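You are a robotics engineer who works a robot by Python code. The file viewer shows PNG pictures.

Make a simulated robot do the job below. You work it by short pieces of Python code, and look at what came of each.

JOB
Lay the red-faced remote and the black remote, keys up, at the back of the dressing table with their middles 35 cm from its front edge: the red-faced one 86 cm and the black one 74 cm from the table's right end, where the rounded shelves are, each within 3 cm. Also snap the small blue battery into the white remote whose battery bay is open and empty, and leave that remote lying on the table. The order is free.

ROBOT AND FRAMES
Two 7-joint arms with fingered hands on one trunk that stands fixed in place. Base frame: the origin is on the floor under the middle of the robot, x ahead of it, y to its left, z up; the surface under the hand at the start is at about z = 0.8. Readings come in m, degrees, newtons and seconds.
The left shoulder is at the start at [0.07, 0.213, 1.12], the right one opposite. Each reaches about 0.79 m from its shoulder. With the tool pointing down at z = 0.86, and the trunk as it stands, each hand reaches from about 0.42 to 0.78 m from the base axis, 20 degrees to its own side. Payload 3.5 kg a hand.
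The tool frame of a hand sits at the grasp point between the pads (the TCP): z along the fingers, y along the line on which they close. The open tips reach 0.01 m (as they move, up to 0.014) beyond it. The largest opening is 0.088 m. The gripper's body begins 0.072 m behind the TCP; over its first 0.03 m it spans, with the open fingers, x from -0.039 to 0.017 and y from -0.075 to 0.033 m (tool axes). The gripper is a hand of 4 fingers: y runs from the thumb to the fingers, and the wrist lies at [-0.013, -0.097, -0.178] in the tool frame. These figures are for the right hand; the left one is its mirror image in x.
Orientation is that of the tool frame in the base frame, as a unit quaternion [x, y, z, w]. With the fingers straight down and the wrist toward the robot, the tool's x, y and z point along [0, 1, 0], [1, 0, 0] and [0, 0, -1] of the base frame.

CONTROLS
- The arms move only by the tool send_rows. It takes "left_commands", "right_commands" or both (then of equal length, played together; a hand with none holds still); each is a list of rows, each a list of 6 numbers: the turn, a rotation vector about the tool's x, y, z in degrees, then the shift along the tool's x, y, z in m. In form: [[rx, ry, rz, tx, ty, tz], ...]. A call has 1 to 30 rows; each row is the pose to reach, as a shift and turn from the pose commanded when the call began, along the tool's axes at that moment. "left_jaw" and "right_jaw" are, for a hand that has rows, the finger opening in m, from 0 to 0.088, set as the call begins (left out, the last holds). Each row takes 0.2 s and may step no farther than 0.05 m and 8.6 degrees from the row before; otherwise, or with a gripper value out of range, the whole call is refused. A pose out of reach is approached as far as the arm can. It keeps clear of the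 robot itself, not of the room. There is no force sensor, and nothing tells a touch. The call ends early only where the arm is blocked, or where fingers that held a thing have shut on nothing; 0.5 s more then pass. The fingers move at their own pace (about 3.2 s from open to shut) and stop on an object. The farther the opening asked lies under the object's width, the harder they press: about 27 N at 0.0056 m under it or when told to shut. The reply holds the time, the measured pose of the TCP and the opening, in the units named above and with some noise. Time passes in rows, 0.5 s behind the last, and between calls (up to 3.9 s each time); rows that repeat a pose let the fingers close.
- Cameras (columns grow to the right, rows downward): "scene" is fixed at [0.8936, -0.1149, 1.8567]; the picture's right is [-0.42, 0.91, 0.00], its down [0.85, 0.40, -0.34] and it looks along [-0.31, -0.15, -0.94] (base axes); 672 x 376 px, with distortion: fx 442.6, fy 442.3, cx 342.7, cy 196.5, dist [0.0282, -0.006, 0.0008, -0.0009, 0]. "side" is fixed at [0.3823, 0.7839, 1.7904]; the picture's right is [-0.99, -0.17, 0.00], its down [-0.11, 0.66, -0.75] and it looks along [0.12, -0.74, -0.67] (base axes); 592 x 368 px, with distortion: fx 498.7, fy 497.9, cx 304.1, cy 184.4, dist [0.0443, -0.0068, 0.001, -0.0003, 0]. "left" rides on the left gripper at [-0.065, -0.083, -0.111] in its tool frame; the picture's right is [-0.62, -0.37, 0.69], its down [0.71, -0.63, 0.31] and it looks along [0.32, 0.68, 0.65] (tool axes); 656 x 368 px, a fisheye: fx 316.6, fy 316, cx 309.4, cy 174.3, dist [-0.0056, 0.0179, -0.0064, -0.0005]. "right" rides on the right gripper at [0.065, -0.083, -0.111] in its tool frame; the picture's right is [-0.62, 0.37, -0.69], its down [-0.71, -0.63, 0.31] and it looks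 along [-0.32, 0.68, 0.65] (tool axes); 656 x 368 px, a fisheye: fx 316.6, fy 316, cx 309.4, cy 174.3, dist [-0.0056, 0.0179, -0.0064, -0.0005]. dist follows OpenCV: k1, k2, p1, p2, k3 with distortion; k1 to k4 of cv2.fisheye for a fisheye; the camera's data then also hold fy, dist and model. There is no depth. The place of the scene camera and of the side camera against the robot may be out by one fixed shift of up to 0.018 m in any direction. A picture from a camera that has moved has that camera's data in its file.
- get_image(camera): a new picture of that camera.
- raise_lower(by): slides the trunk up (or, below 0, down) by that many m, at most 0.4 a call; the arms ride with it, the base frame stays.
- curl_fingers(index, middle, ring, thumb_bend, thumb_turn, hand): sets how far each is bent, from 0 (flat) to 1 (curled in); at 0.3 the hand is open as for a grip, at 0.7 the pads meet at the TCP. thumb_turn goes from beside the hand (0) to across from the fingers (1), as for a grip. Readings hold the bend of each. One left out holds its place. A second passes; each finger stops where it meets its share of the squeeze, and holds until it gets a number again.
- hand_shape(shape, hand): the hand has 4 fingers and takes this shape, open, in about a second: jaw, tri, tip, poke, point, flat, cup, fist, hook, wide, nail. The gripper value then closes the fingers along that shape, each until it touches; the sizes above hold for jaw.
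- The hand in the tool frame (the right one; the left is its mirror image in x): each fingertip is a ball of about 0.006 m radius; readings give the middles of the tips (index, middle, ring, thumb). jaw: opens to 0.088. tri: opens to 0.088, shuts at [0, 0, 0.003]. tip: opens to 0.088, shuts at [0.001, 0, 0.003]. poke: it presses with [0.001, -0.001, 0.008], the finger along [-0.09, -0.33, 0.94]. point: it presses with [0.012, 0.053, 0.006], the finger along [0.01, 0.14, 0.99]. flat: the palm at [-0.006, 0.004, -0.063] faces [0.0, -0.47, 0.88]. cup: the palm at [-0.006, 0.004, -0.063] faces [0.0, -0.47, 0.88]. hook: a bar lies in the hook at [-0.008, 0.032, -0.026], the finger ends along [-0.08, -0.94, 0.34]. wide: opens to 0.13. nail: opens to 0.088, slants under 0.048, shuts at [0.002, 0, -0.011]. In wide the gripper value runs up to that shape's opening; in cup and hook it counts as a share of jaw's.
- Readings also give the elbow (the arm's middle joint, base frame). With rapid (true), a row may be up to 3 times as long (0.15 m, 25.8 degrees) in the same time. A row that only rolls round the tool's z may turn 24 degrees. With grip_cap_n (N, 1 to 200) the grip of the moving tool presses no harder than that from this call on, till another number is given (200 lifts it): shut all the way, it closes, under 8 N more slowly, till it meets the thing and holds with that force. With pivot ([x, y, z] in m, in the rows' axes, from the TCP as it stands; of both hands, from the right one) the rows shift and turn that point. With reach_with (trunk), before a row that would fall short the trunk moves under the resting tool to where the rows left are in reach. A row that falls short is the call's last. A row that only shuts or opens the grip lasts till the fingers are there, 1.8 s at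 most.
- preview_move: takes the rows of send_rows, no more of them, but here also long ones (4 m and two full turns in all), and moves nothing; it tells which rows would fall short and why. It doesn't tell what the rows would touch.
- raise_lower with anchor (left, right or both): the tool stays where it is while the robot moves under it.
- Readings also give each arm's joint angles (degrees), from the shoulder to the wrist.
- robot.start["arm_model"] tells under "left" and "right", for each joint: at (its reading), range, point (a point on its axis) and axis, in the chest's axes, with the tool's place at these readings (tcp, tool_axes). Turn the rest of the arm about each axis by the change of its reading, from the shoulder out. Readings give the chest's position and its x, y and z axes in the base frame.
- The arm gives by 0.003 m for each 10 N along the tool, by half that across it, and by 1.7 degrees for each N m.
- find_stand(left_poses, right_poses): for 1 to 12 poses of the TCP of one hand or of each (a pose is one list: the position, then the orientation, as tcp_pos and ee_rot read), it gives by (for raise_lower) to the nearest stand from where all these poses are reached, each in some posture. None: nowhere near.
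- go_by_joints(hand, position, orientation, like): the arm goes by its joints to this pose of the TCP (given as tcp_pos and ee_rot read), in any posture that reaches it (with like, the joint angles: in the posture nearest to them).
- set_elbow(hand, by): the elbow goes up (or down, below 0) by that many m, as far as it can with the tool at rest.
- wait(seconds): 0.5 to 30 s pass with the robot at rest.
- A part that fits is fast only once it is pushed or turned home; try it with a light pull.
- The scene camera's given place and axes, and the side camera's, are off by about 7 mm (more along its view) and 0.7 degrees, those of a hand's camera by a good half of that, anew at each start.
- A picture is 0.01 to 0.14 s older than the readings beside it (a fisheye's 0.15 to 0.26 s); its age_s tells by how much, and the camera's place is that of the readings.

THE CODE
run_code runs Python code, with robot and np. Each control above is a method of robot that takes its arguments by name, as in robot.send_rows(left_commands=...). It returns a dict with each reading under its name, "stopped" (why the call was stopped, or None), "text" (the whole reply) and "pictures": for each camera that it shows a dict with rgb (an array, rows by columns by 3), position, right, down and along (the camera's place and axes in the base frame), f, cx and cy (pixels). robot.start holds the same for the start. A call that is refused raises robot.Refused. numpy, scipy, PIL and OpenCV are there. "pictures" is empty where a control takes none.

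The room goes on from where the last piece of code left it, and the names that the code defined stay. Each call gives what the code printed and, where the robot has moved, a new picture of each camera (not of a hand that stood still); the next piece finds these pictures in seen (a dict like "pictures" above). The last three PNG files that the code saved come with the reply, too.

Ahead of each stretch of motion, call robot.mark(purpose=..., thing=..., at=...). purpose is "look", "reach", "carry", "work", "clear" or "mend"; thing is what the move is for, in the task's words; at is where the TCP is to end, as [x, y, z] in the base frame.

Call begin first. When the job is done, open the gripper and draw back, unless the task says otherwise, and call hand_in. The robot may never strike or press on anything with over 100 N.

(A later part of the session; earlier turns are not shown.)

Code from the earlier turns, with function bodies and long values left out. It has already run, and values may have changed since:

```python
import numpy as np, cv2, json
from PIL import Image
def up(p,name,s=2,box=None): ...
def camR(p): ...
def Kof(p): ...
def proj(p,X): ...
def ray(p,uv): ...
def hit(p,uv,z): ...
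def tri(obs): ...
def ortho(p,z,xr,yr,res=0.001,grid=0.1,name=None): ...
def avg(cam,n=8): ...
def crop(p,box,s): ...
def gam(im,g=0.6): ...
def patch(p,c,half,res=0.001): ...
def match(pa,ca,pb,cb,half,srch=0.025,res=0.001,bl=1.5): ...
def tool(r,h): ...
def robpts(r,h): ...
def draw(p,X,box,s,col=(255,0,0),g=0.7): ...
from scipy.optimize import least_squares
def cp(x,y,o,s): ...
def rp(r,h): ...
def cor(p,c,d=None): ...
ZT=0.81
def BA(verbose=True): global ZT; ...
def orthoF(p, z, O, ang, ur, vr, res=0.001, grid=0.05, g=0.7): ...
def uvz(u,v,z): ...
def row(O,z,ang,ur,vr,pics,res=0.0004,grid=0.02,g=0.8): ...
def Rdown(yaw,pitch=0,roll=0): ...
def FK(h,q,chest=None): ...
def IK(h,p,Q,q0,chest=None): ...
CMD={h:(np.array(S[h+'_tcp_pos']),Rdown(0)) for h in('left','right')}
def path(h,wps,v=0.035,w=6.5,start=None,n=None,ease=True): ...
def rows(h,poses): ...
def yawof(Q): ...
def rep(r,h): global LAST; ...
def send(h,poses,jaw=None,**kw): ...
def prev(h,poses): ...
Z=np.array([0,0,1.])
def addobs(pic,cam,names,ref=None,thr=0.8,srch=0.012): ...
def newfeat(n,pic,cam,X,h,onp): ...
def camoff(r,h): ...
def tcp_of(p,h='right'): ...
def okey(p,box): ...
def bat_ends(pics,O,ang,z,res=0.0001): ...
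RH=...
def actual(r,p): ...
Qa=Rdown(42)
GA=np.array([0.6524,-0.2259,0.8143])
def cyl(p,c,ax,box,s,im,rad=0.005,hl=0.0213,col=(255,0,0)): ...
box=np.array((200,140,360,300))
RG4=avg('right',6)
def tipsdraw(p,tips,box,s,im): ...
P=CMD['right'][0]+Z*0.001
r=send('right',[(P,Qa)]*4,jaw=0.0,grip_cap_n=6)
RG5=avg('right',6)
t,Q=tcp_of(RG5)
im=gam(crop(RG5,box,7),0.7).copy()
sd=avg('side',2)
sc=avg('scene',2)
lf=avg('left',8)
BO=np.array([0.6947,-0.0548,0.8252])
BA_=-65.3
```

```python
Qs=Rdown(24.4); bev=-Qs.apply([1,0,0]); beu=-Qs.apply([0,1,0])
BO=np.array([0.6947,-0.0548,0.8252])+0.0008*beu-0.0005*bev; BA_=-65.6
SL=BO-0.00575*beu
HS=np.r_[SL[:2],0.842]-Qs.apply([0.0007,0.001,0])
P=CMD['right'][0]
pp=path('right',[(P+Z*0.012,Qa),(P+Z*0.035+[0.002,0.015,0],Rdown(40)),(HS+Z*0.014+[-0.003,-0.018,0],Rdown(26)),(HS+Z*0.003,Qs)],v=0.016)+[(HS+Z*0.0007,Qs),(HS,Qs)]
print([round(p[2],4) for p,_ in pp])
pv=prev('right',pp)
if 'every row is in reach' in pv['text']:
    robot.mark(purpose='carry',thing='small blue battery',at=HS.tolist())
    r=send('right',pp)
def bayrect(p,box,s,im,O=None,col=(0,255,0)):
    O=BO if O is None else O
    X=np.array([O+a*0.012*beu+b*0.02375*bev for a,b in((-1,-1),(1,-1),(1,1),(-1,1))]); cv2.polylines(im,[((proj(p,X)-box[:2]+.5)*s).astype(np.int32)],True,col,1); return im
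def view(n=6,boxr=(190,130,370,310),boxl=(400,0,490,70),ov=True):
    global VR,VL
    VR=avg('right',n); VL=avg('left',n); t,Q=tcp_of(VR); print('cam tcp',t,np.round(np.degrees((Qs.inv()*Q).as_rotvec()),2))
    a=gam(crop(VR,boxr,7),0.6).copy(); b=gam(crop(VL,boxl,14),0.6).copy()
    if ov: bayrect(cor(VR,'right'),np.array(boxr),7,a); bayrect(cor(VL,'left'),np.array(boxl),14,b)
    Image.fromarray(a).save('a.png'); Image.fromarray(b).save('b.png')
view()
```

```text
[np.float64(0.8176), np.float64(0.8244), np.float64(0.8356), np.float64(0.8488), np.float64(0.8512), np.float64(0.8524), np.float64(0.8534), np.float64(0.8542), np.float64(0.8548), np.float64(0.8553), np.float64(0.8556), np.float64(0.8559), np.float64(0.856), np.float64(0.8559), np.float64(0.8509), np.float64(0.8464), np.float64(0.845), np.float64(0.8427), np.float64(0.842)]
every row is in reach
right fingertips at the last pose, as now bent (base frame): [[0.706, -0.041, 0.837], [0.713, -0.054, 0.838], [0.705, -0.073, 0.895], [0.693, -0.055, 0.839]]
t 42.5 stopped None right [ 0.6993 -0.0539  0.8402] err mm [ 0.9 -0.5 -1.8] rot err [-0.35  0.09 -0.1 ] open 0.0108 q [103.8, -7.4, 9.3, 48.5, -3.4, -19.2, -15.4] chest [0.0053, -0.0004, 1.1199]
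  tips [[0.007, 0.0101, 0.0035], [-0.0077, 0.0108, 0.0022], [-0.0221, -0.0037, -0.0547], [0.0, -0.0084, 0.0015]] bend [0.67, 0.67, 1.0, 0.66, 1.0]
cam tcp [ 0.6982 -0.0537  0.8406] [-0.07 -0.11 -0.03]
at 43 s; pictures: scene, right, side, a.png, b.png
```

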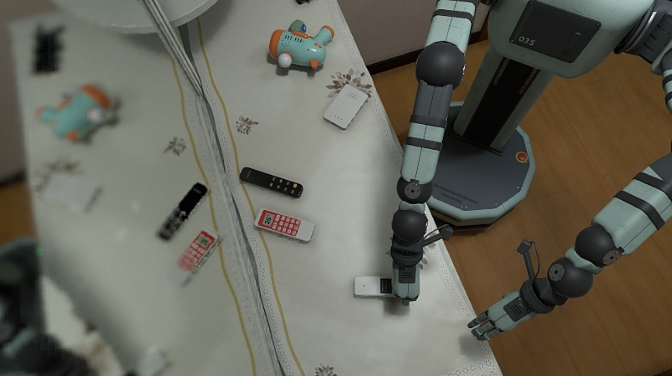

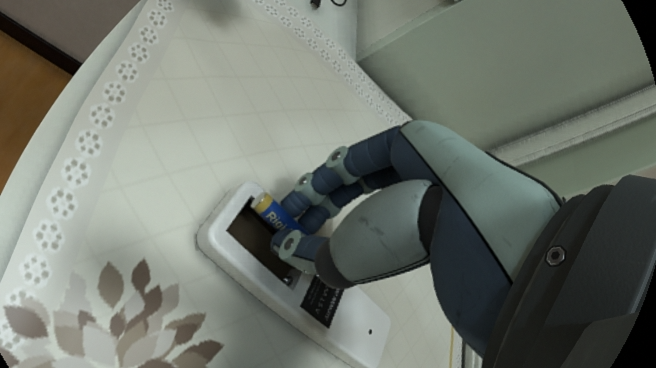

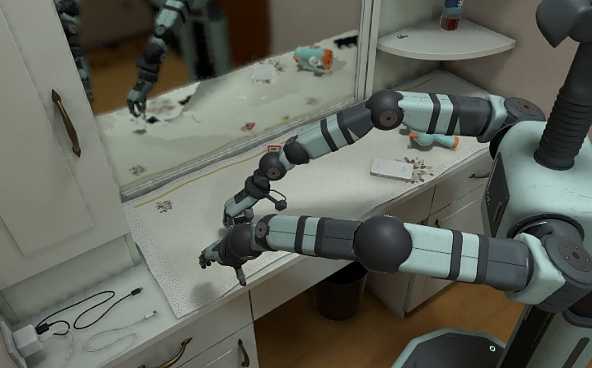

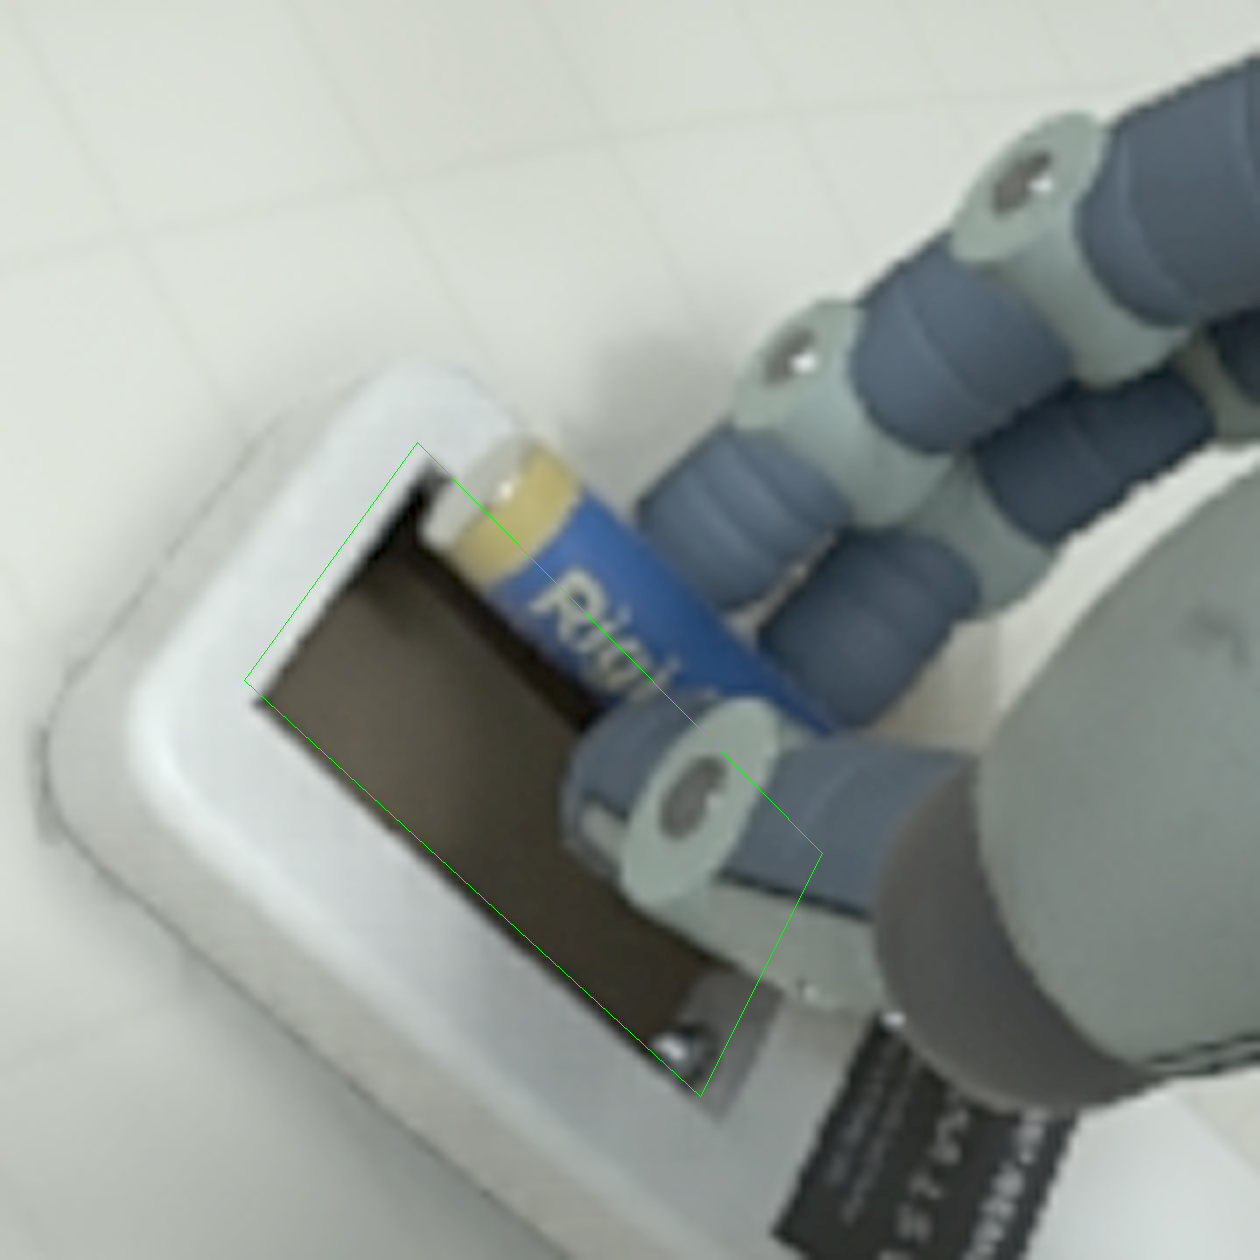

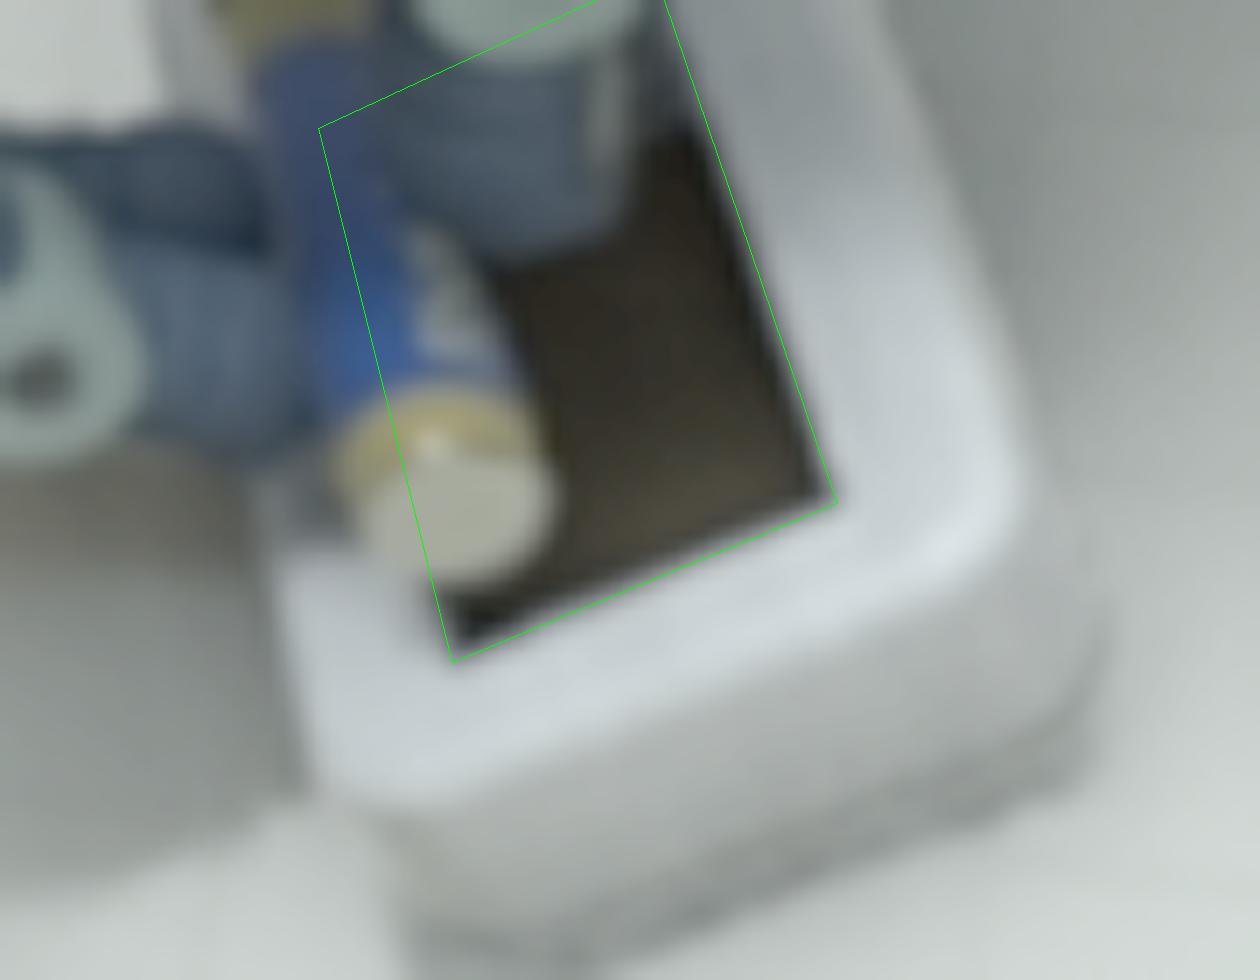

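```python
def B2W(u,v,z=0): return BO+beu*u/1000+bev*v/1000+Z*z/1000
def W2B(X): d=(np.array(X)-BO)*1000; return np.stack([d@beu,d@bev,d@Z],-1)
def align(p,cam,pts):
    pc=cor(p,cam)
    def mk(d): q=dict(pc); q['position']=pc['position']+d; return q
    s=least_squares(lambda d:np.r_[np.concatenate([(proj(mk(d),B2W(*b))[0]-uv)/0.4 for b,uv in pts]),d/0.0015],np.zeros(3),x_scale=0.001)
    print(cam,'shift',s.x*1000,'res',np.round(s.fun[:-3]*0.4,1)); return mk(s.x)
cr=lambda x,y:cp(x,y,(190,130),7); cl=lambda x,y:cp(x,y,(400,0),14)
HW,HL=11.8,23.75
aR=align(VR,'right',[((-HW,-HL),cr(428,464)),((HW,-HL),cr(251,704)),((HW,HL),cr(722,1120))])
aL=align(VL,'left',[((-HW,-HL),cl(452,665)),((HW,-HL),cl(838,502))])
X,res=tri([(aR,cr(479,486)),(aL,cl(457,521))]); print('minus end',W2B(X),res)
def fitbat(ends,edges,rad=5.0):
    def f(x):
        E=B2W(*x[:3]); ax=bev+beu*x[3]+Z*x[4]; ax/=np.linalg.norm(ax); o=[]
        for p,uv in ends: o+=list(proj(p,E)[0]-uv)
        for p,uv in edges:
            v=ray(p,uv)[0]; n=np.cross(v,ax); n/=np.linalg.norm(n); o.append((abs((E-p['position'])@n)*1000-x[5])*2)
        return np.r_[o,(x[5]-rad)*1]
    s=least_squares(f,np.r_[W2B(tri(ends)[0]),0,0,rad]); print('end',s.x[:3],'yaw,tilt deg',np.degrees(s.x[3:5]),'rad',s.x[5],np.round(s.fun,1)); return s.x
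x=fitbat([(aR,cr(479,486)),(aL,cl(457,521))],[(aR,cr(545,442)),(aR,cr(830,725)),(aR,cr(445,562)),(aR,cr(597,705)),(aL,cl(333,470)),(aL,cl(210,10)),(aL,cl(550,455)),(aL,cl(490,275))])
E=B2W(*x[:3]); ax=bev+beu*x[3]+Z*x[4]; ax/=np.linalg.norm(ax)
boxr=np.array((190,130,370,310));boxl=np.array((400,0,490,70))
a=gam(crop(VR,boxr,7),0.45).copy(); b=gam(crop(VL,boxl,14),0.5).copy()
for p,bx,s,im in((aR,boxr,7,a),(aL,boxl,14,b)): bayrect(p,bx,s,im); cyl(p,E+ax*0.0213,ax,bx,s,im,rad=x[5]/1000)
Image.fromarray(a).save('a.png'); Image.fromarray(b).save('b.png')
```

```text
right shift [ 1.5146  1.5892 -2.2298] res [-0.1 -0.1  0.6 -0.2 -0.6  0.2]
left shift [ 0.1992 -0.2749 -0.325 ] res [ 0.2 -0.2 -0.2  0.2]
minus end [ -7.0537 -22.8084   9.085 ] [array([-0.3,  0.1]), array([-0.2, -0.1])]
end [ -6.778  -23.0217   9.6195] yaw,tilt deg [-0.8477  1.2413] rad 5.490097995545485 [-0.2 -0.1 -0.1 -0.4 -0.4 -0.4 -0.5 -0.7  0.8  0.1  0.9  0.4  0.5]
at 43 s; pictures: a.png, b.png
```

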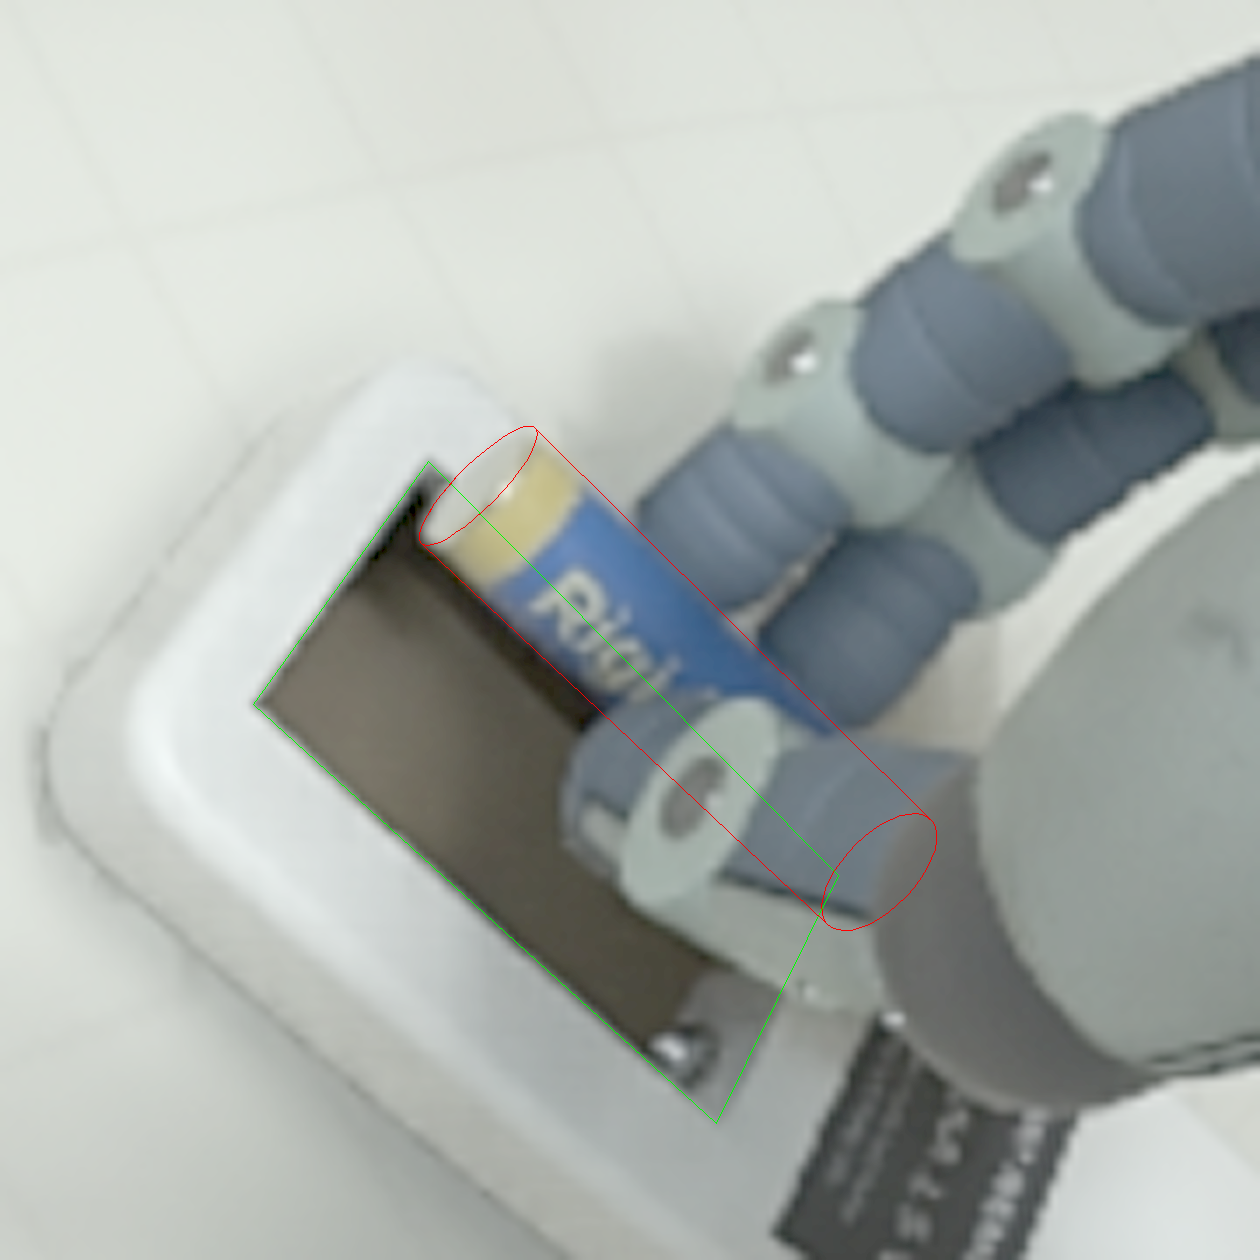

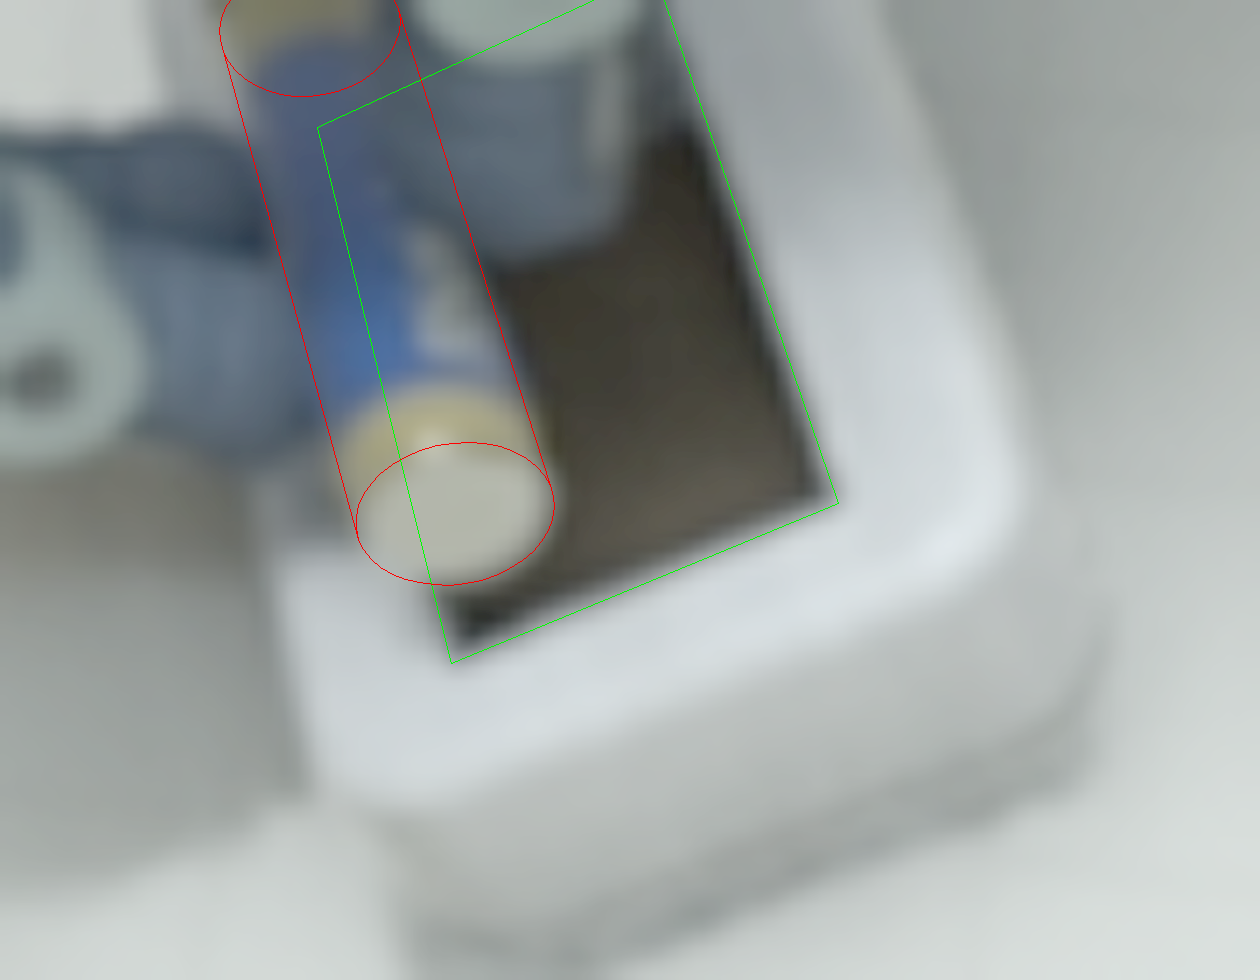

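```python
P=CMD['right'][0]; Qs2=Rdown(23.9)
P1=P+0.0012*beu+0.0008*bev-Z*0.0046
robot.mark(purpose='carry',thing='small blue battery',at=P1.tolist())
r=send('right',[(P1+Z*0.0027,Qs2),(P1+Z*0.001,Qs2),(P1+Z*0.0002,Qs2),(P1,Qs2)])
view(ov=False)
```

```text
t 43.5 stopped None right [ 0.6985 -0.0527  0.8363] err mm [ 0.9  1.9 -1.1] rot err [-0.19  0.12 -0.09] open 0.0108 q [103.5, -7.6, 9.3, 48.6, -3.0, -18.7, -15.0] chest [0.0053, -0.0004, 1.1199]
  tips [[0.007, 0.0101, 0.0035], [-0.0077, 0.0108, 0.0022], [-0.0221, -0.0037, -0.0547], [0.0, -0.0084, 0.0015]] bend [0.67, 0.67, 1.0, 0.66, 1.0]
cam tcp [ 0.6972 -0.053   0.8354] [-0.11 -0.17  0.49]
at 44 s; pictures: scene, right, side, a.png, b.png
```

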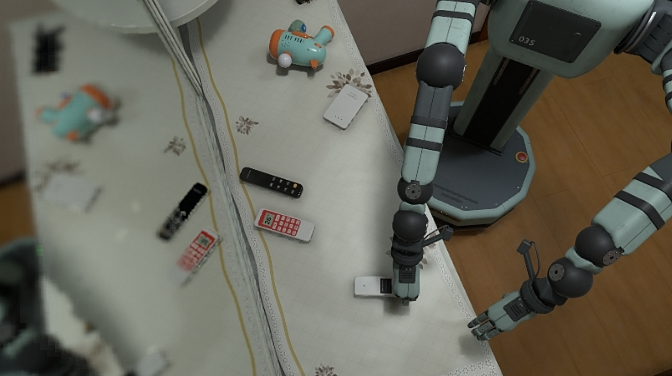

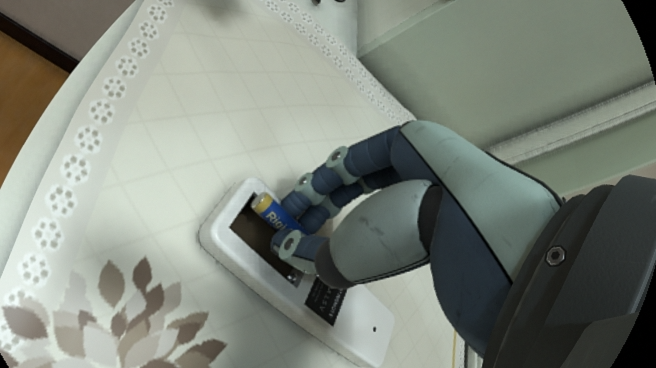

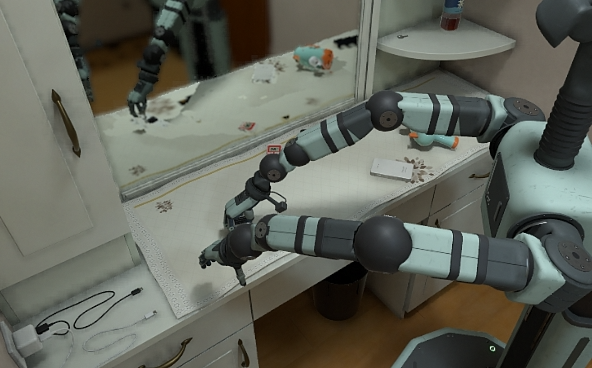

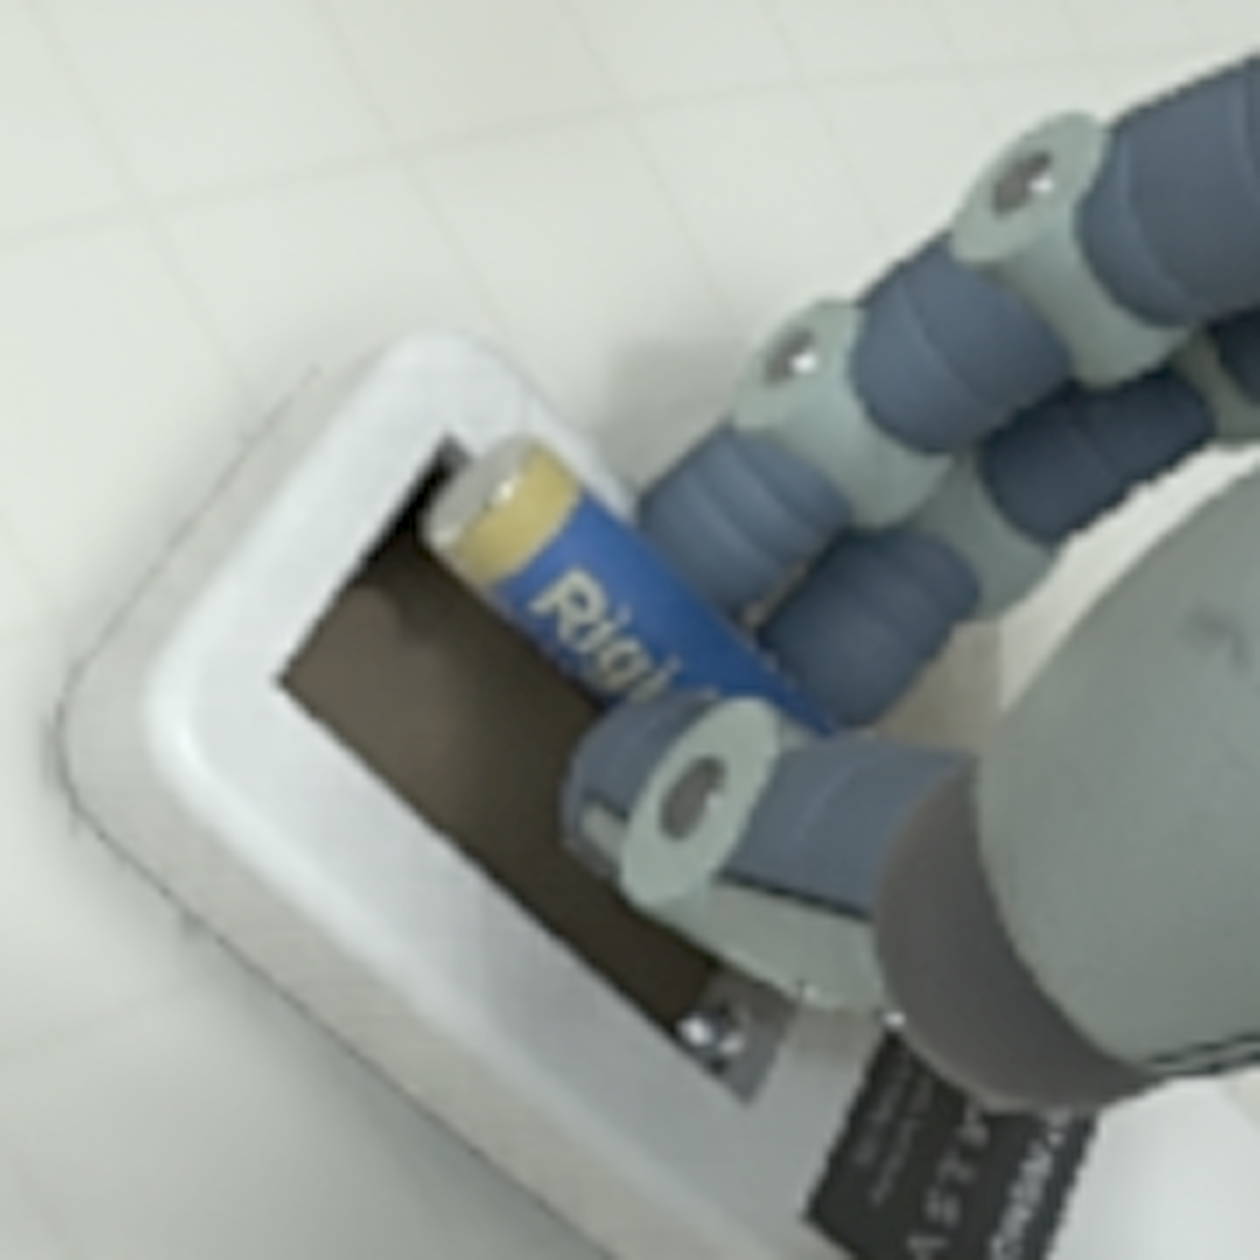

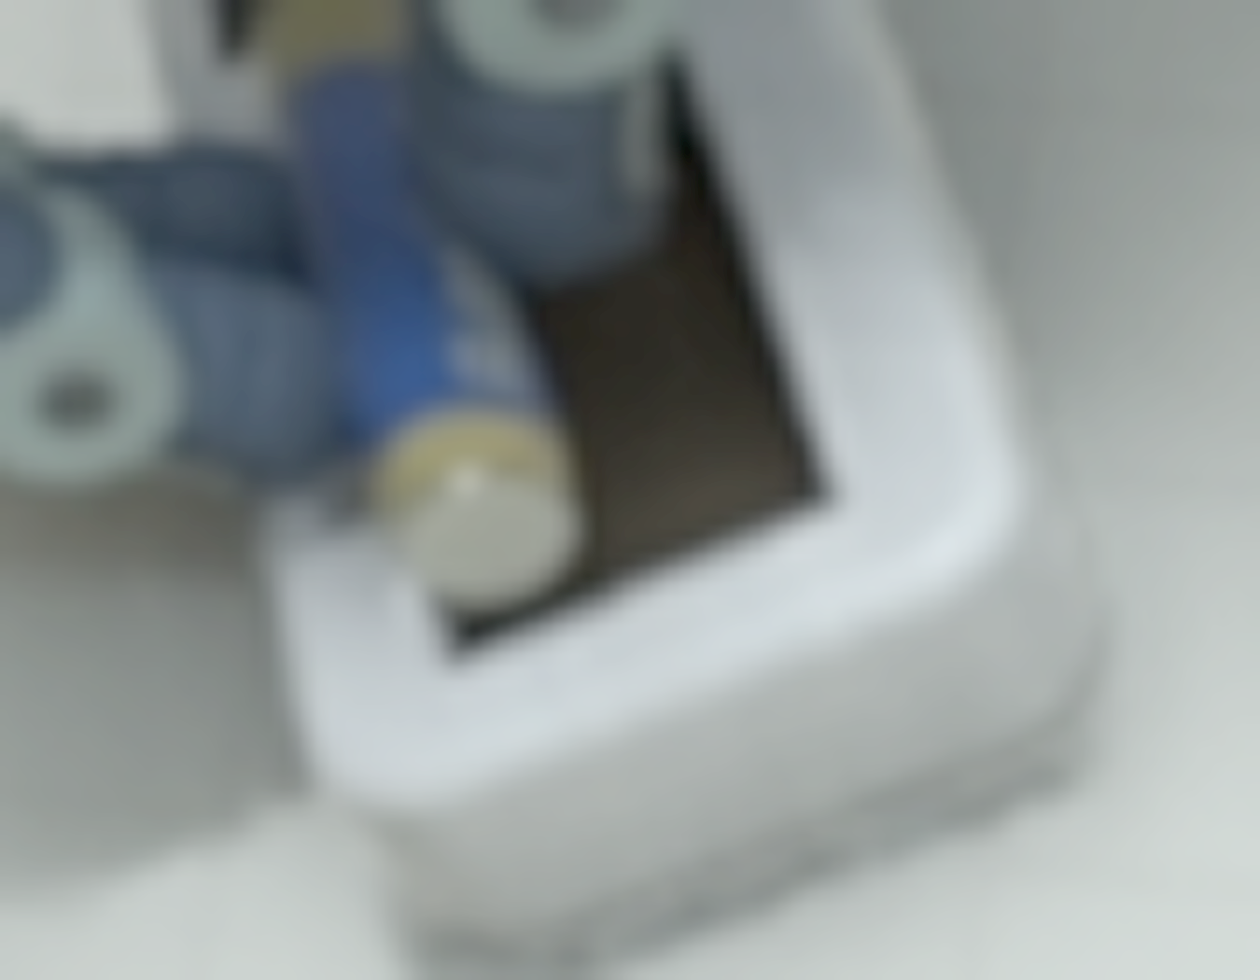

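```python
aR=align(VR,'right',[((-HW,-HL),cr(447,431)),((HW,-HL),cr(273,681)),((HW,HL),cr(750,1104))])
aL=align(VL,'left',[((-HW,-HL),cl(452,666)),((HW,-HL),cl(838,503))])
X,res=tri([(aR,cr(479,486)),(aL,cl(490,543))]); print('minus end',W2B(X),res)
x=fitbat([(aR,cr(479,486)),(aL,cl(490,543))],[(aR,cr(545,442)),(aR,cr(830,725)),(aR,cr(445,562)),(aR,cr(597,705)),(aL,cl(372,495)),(aL,cl(250,30)),(aL,cl(575,470)),(aL,cl(520,295))],rad=5.2)
```

```text
right shift [ 2.851  -0.4955 -1.2978] res [ 0.1  0.3  0.3 -0.4 -0.4  0.1]
left shift [ 0.2204 -0.4132 -0.2014] res [ 0.2 -0.2 -0.2  0.2]
minus end [ -6.5609 -21.6115   5.4465] [array([-0.2,  0.1]), array([-0.1, -0.1])]
end [ -6.4122 -21.7354   5.7751] yaw,tilt deg [-0.2514  1.4188] rad 5.406750496377438 [-0.1 -0.1 -0.1 -0.3 -0.3 -0.3 -0.3 -0.5  0.6  0.1  0.6  0.3  0.2]
at 44 s; pictures: none, as the robot has not moved
```

```python
P2=P1+0.0008*beu-0.0002*bev-Z*0.0008
r=send('right',[(P2,Qs2)])
r=send('right',[(P2,Qs2)],jaw=0.019)
view(ov=False)
```

```text
t 44.0 stopped None right [ 0.698  -0.0532  0.8361] err mm [ 1.2  1.5 -0.5] rot err [-0.19  0.12 -0.09] open 0.0108 q [103.7, -7.5, 9.3, 49.3, -3.0, -18.3, -15.1] chest [0.0053, -0.0004, 1.1199]
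  tips [[0.007, 0.0101, 0.0035], [-0.0077, 0.0108, 0.0022], [-0.0221, -0.0037, -0.0547], [0.0, -0.0084, 0.0015]] bend [0.67, 0.67, 1.0, 0.66, 1.0]
t 45.5 stopped None right [ 0.6982 -0.0532  0.8364] err mm [ 1.4  1.5 -0.2] rot err [-0.19  0.12 -0.09] open 0.0201 q [103.7, -7.5, 9.3, 49.3, -3.0, -18.3, -15.1] chest [0.0053, -0.0004, 1.1199]
  tips [[0.0071, 0.0152, 0.0031], [-0.0068, 0.0147, 0.0025], [-0.0217, -0.0058, -0.0466], [-0.0008, -0.0162, 0.002]] bend [0.62, 0.62, 0.96, 0.61, 1.0]
cam tcp [ 0.6969 -0.0531  0.8366] [-0.07 -0.04  0.5 ]
at 46 s; pictures: scene, right, side, a.png, b.png
```

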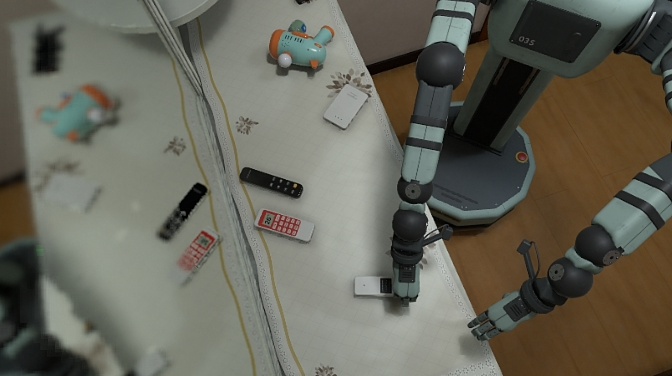

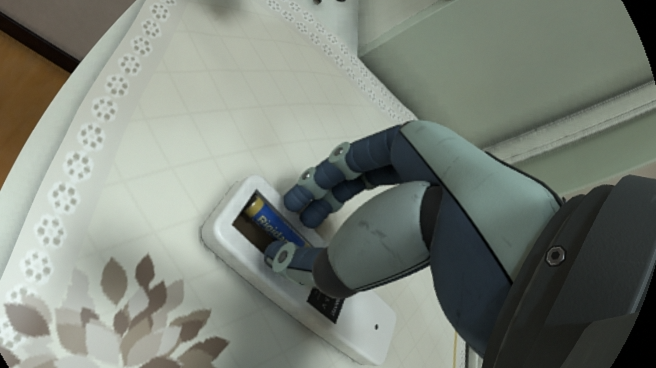

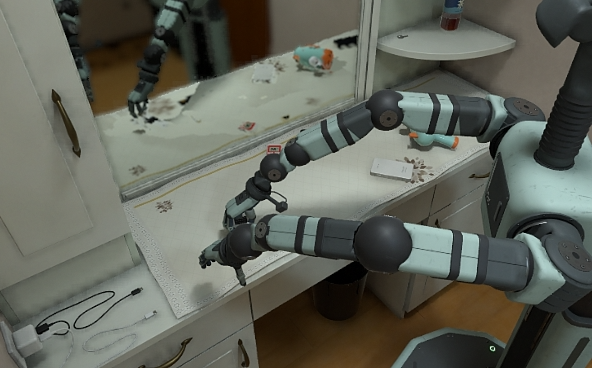

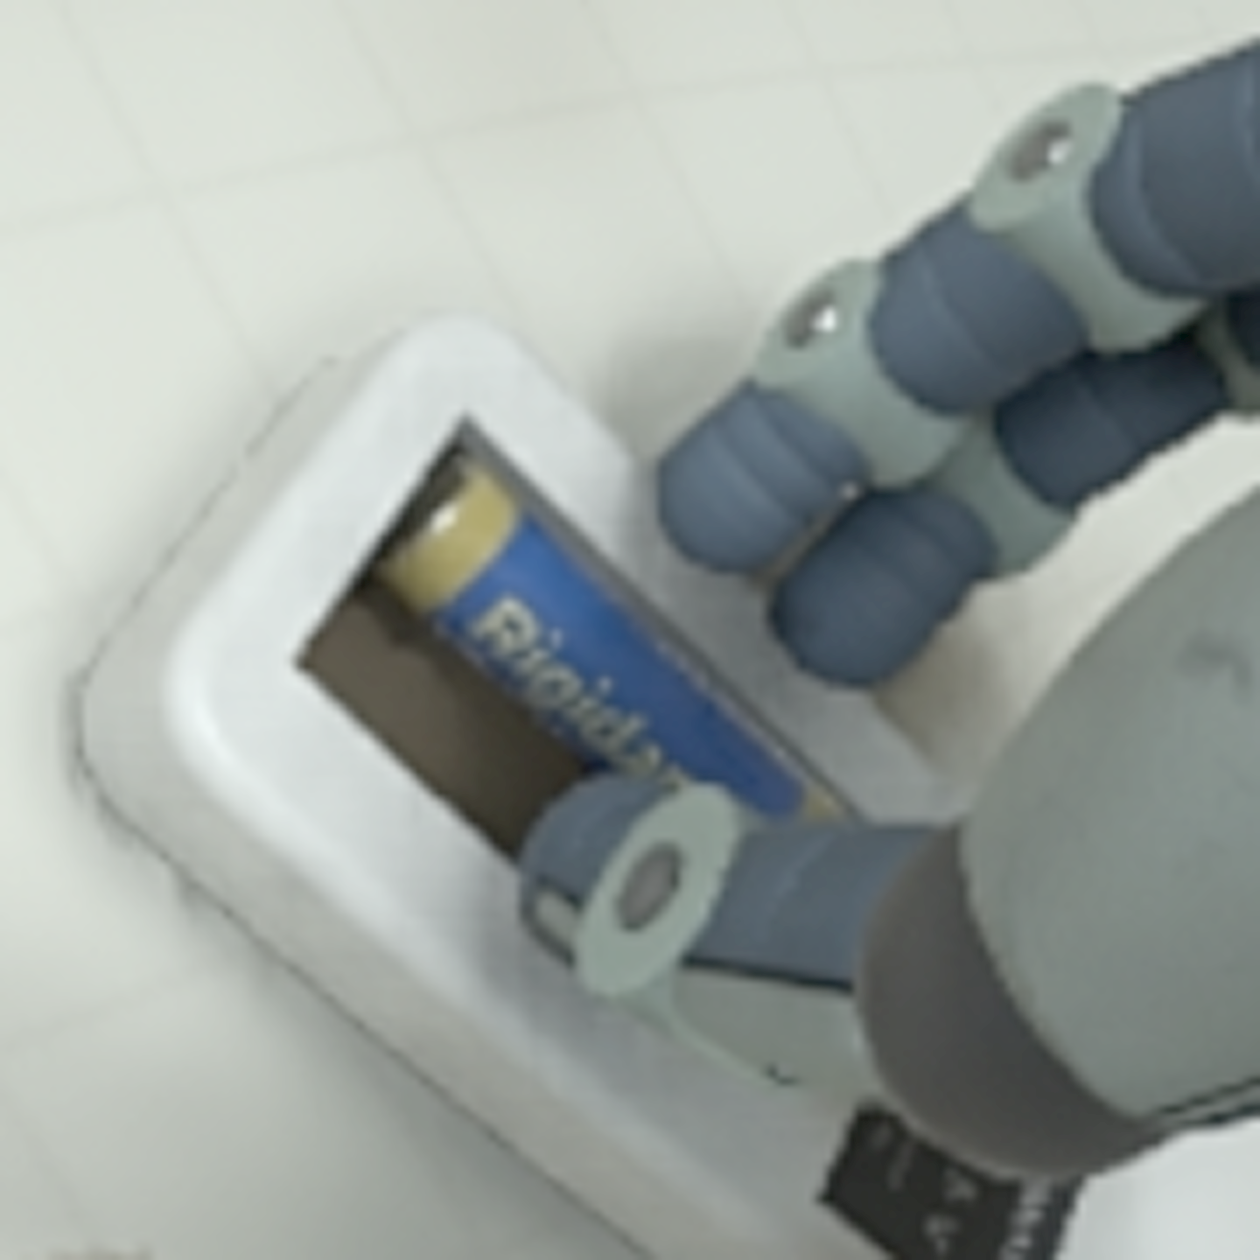

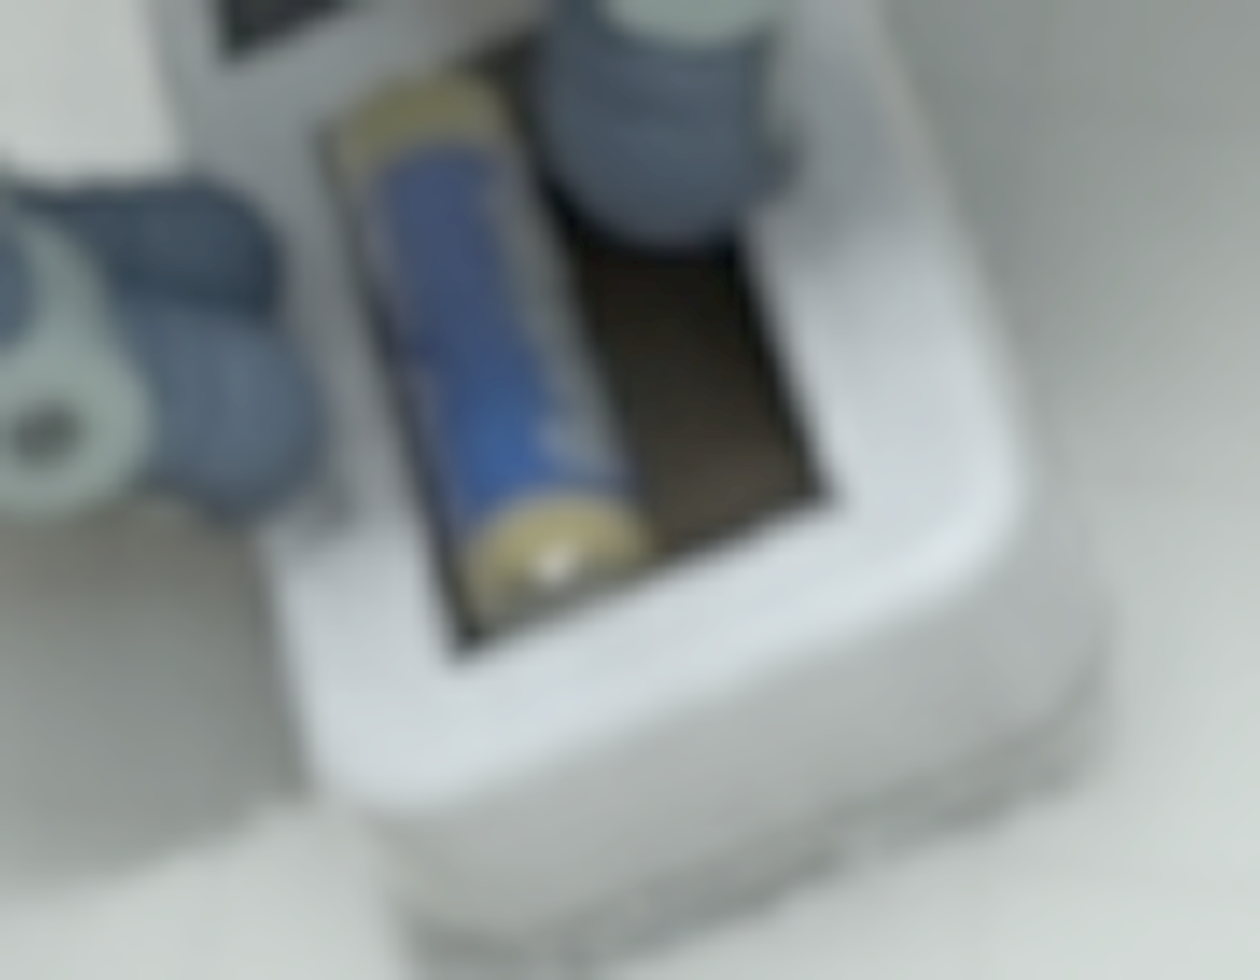

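```python
VR0,VL0=VR,VL
aR=align(VR,'right',[((-HW,-HL),cr(465,410)),((HW,-HL),cr(293,662))])
aL=align(VL,'left',[((-HW,-HL),cl(454,668)),((HW,-HL),cl(840,504)),((-HW,HL),cl(316,130))])
aR0,aL0=aR,aL
def fitedges(edges,rings,rad=5.2):
    # battery: u,z at the middle, yaw, tilt, v of the minus-side gold/blue ring
    th=np.linspace(0,2*np.pi,360)
    def f(x):
        C=B2W(x[0],0,x[1]); ax=bev+beu*x[2]+Z*x[3]; ax/=np.linalg.norm(ax); o=[]
        for p,uv in edges:
            v=ray(p,uv)[0]; n=np.cross(v,ax); n/=np.linalg.norm(n); o.append(abs((C-p['position'])@n)*1000-rad)
        for p,uv,k in rings:
            v=ray(p,uv)[0]; d=p['position']-C; a=v-(v@ax)*ax; b=d-(d@ax)*ax
            A,B,Cc=a@a,2*a@b,b@b-(rad/1000)**2; t=(-B-np.sqrt(max(B*B-4*A*Cc,0)))/(2*A)
            o.append(((d+t*v)@ax)*1000-x[4+k])
        return np.r_[o,x[2]*5,x[3]*5]
    s=least_squares(f,[-5.7,-4,0,0,-17,14]); print('u,z',s.x[:2],'yaw,tilt',np.degrees(s.x[2:4]),'rings v',s.x[4:],np.round(s.fun,2)); return s.x
x=fitedges([(aR,cr(522,510)),(aR,cr(790,772)),(aR,cr(420,615)),(aR,cr(580,760)),(aL,cl(460,560)),(aL,cl(345,190)),(aL,cl(640,500)),(aL,cl(520,140))],[(aR,cr(490,560),0),(aR,cr(800,795),1),(aL,cl(545,498),0),(aL,cl(435,143),1)])
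ax=bev+beu*x[2]+Z*x[3]
a=gam(crop(VR,boxr,7),0.45).copy(); b=gam(crop(VL,boxl,14),0.5).copy()
for p,bx,s,im in((aR,boxr,7,a),(aL,boxl,14,b)): bayrect(p,bx,s,im); cyl(p,B2W(x[0],-0.3,x[1]),ax,bx,s,im,rad=0.0052)
Image.fromarray(a).save('a.png'); Image.fromarray(b).save('b.png')
# depth of the floor and of the contacts on the far end wall, from the empty bay
pl=cor(lf,'left')
for n,v in(('rim',23.3),('plate',15.0),('floor',9.8)):
    X=B2W(-5,v,0); d=X-pl['position']; t=((B2W(0,23.3,0)-pl['position'])@bev)/(d@bev); print(n,W2B(pl['position']+t*d))
print('tcp in bay frame',W2B(tcp_of(VR)[0]+aR['position']-cor(VR,'right')['position']),W2B(r['right_tcp_pos']),W2B(CMD['right'][0]))
```

```text
right shift [ 1.1185 -1.0442 -2.471 ] res [-0.1  0.8  0.1 -0.7]
left shift [ 0.2865 -0.5142 -0.3624] res [ 0.1 -0.2 -0.3  0.3  0.3 -0.1]
u,z [-5.3231 -2.1104] yaw,tilt [-1.1352  0.9912] rings v [-16.9977  13.8637] [-0.01 -0.38  0.02 -0.07  0.32  0.69  0.28  0.3   0.04 -0.23 -0.04  0.23 -0.1   0.09]
rim [-5.  23.3  0. ]
plate [-6.9451 23.3    -6.9415]
floor [ -8.2435  23.3    -11.5753]
tcp in bay frame [-4.136   1.2986  8.8815] [-4.6484  0.4888 11.2   ] [-2.75  1.3  11.4 ]
at 46 s; pictures: a.png, b.png
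```

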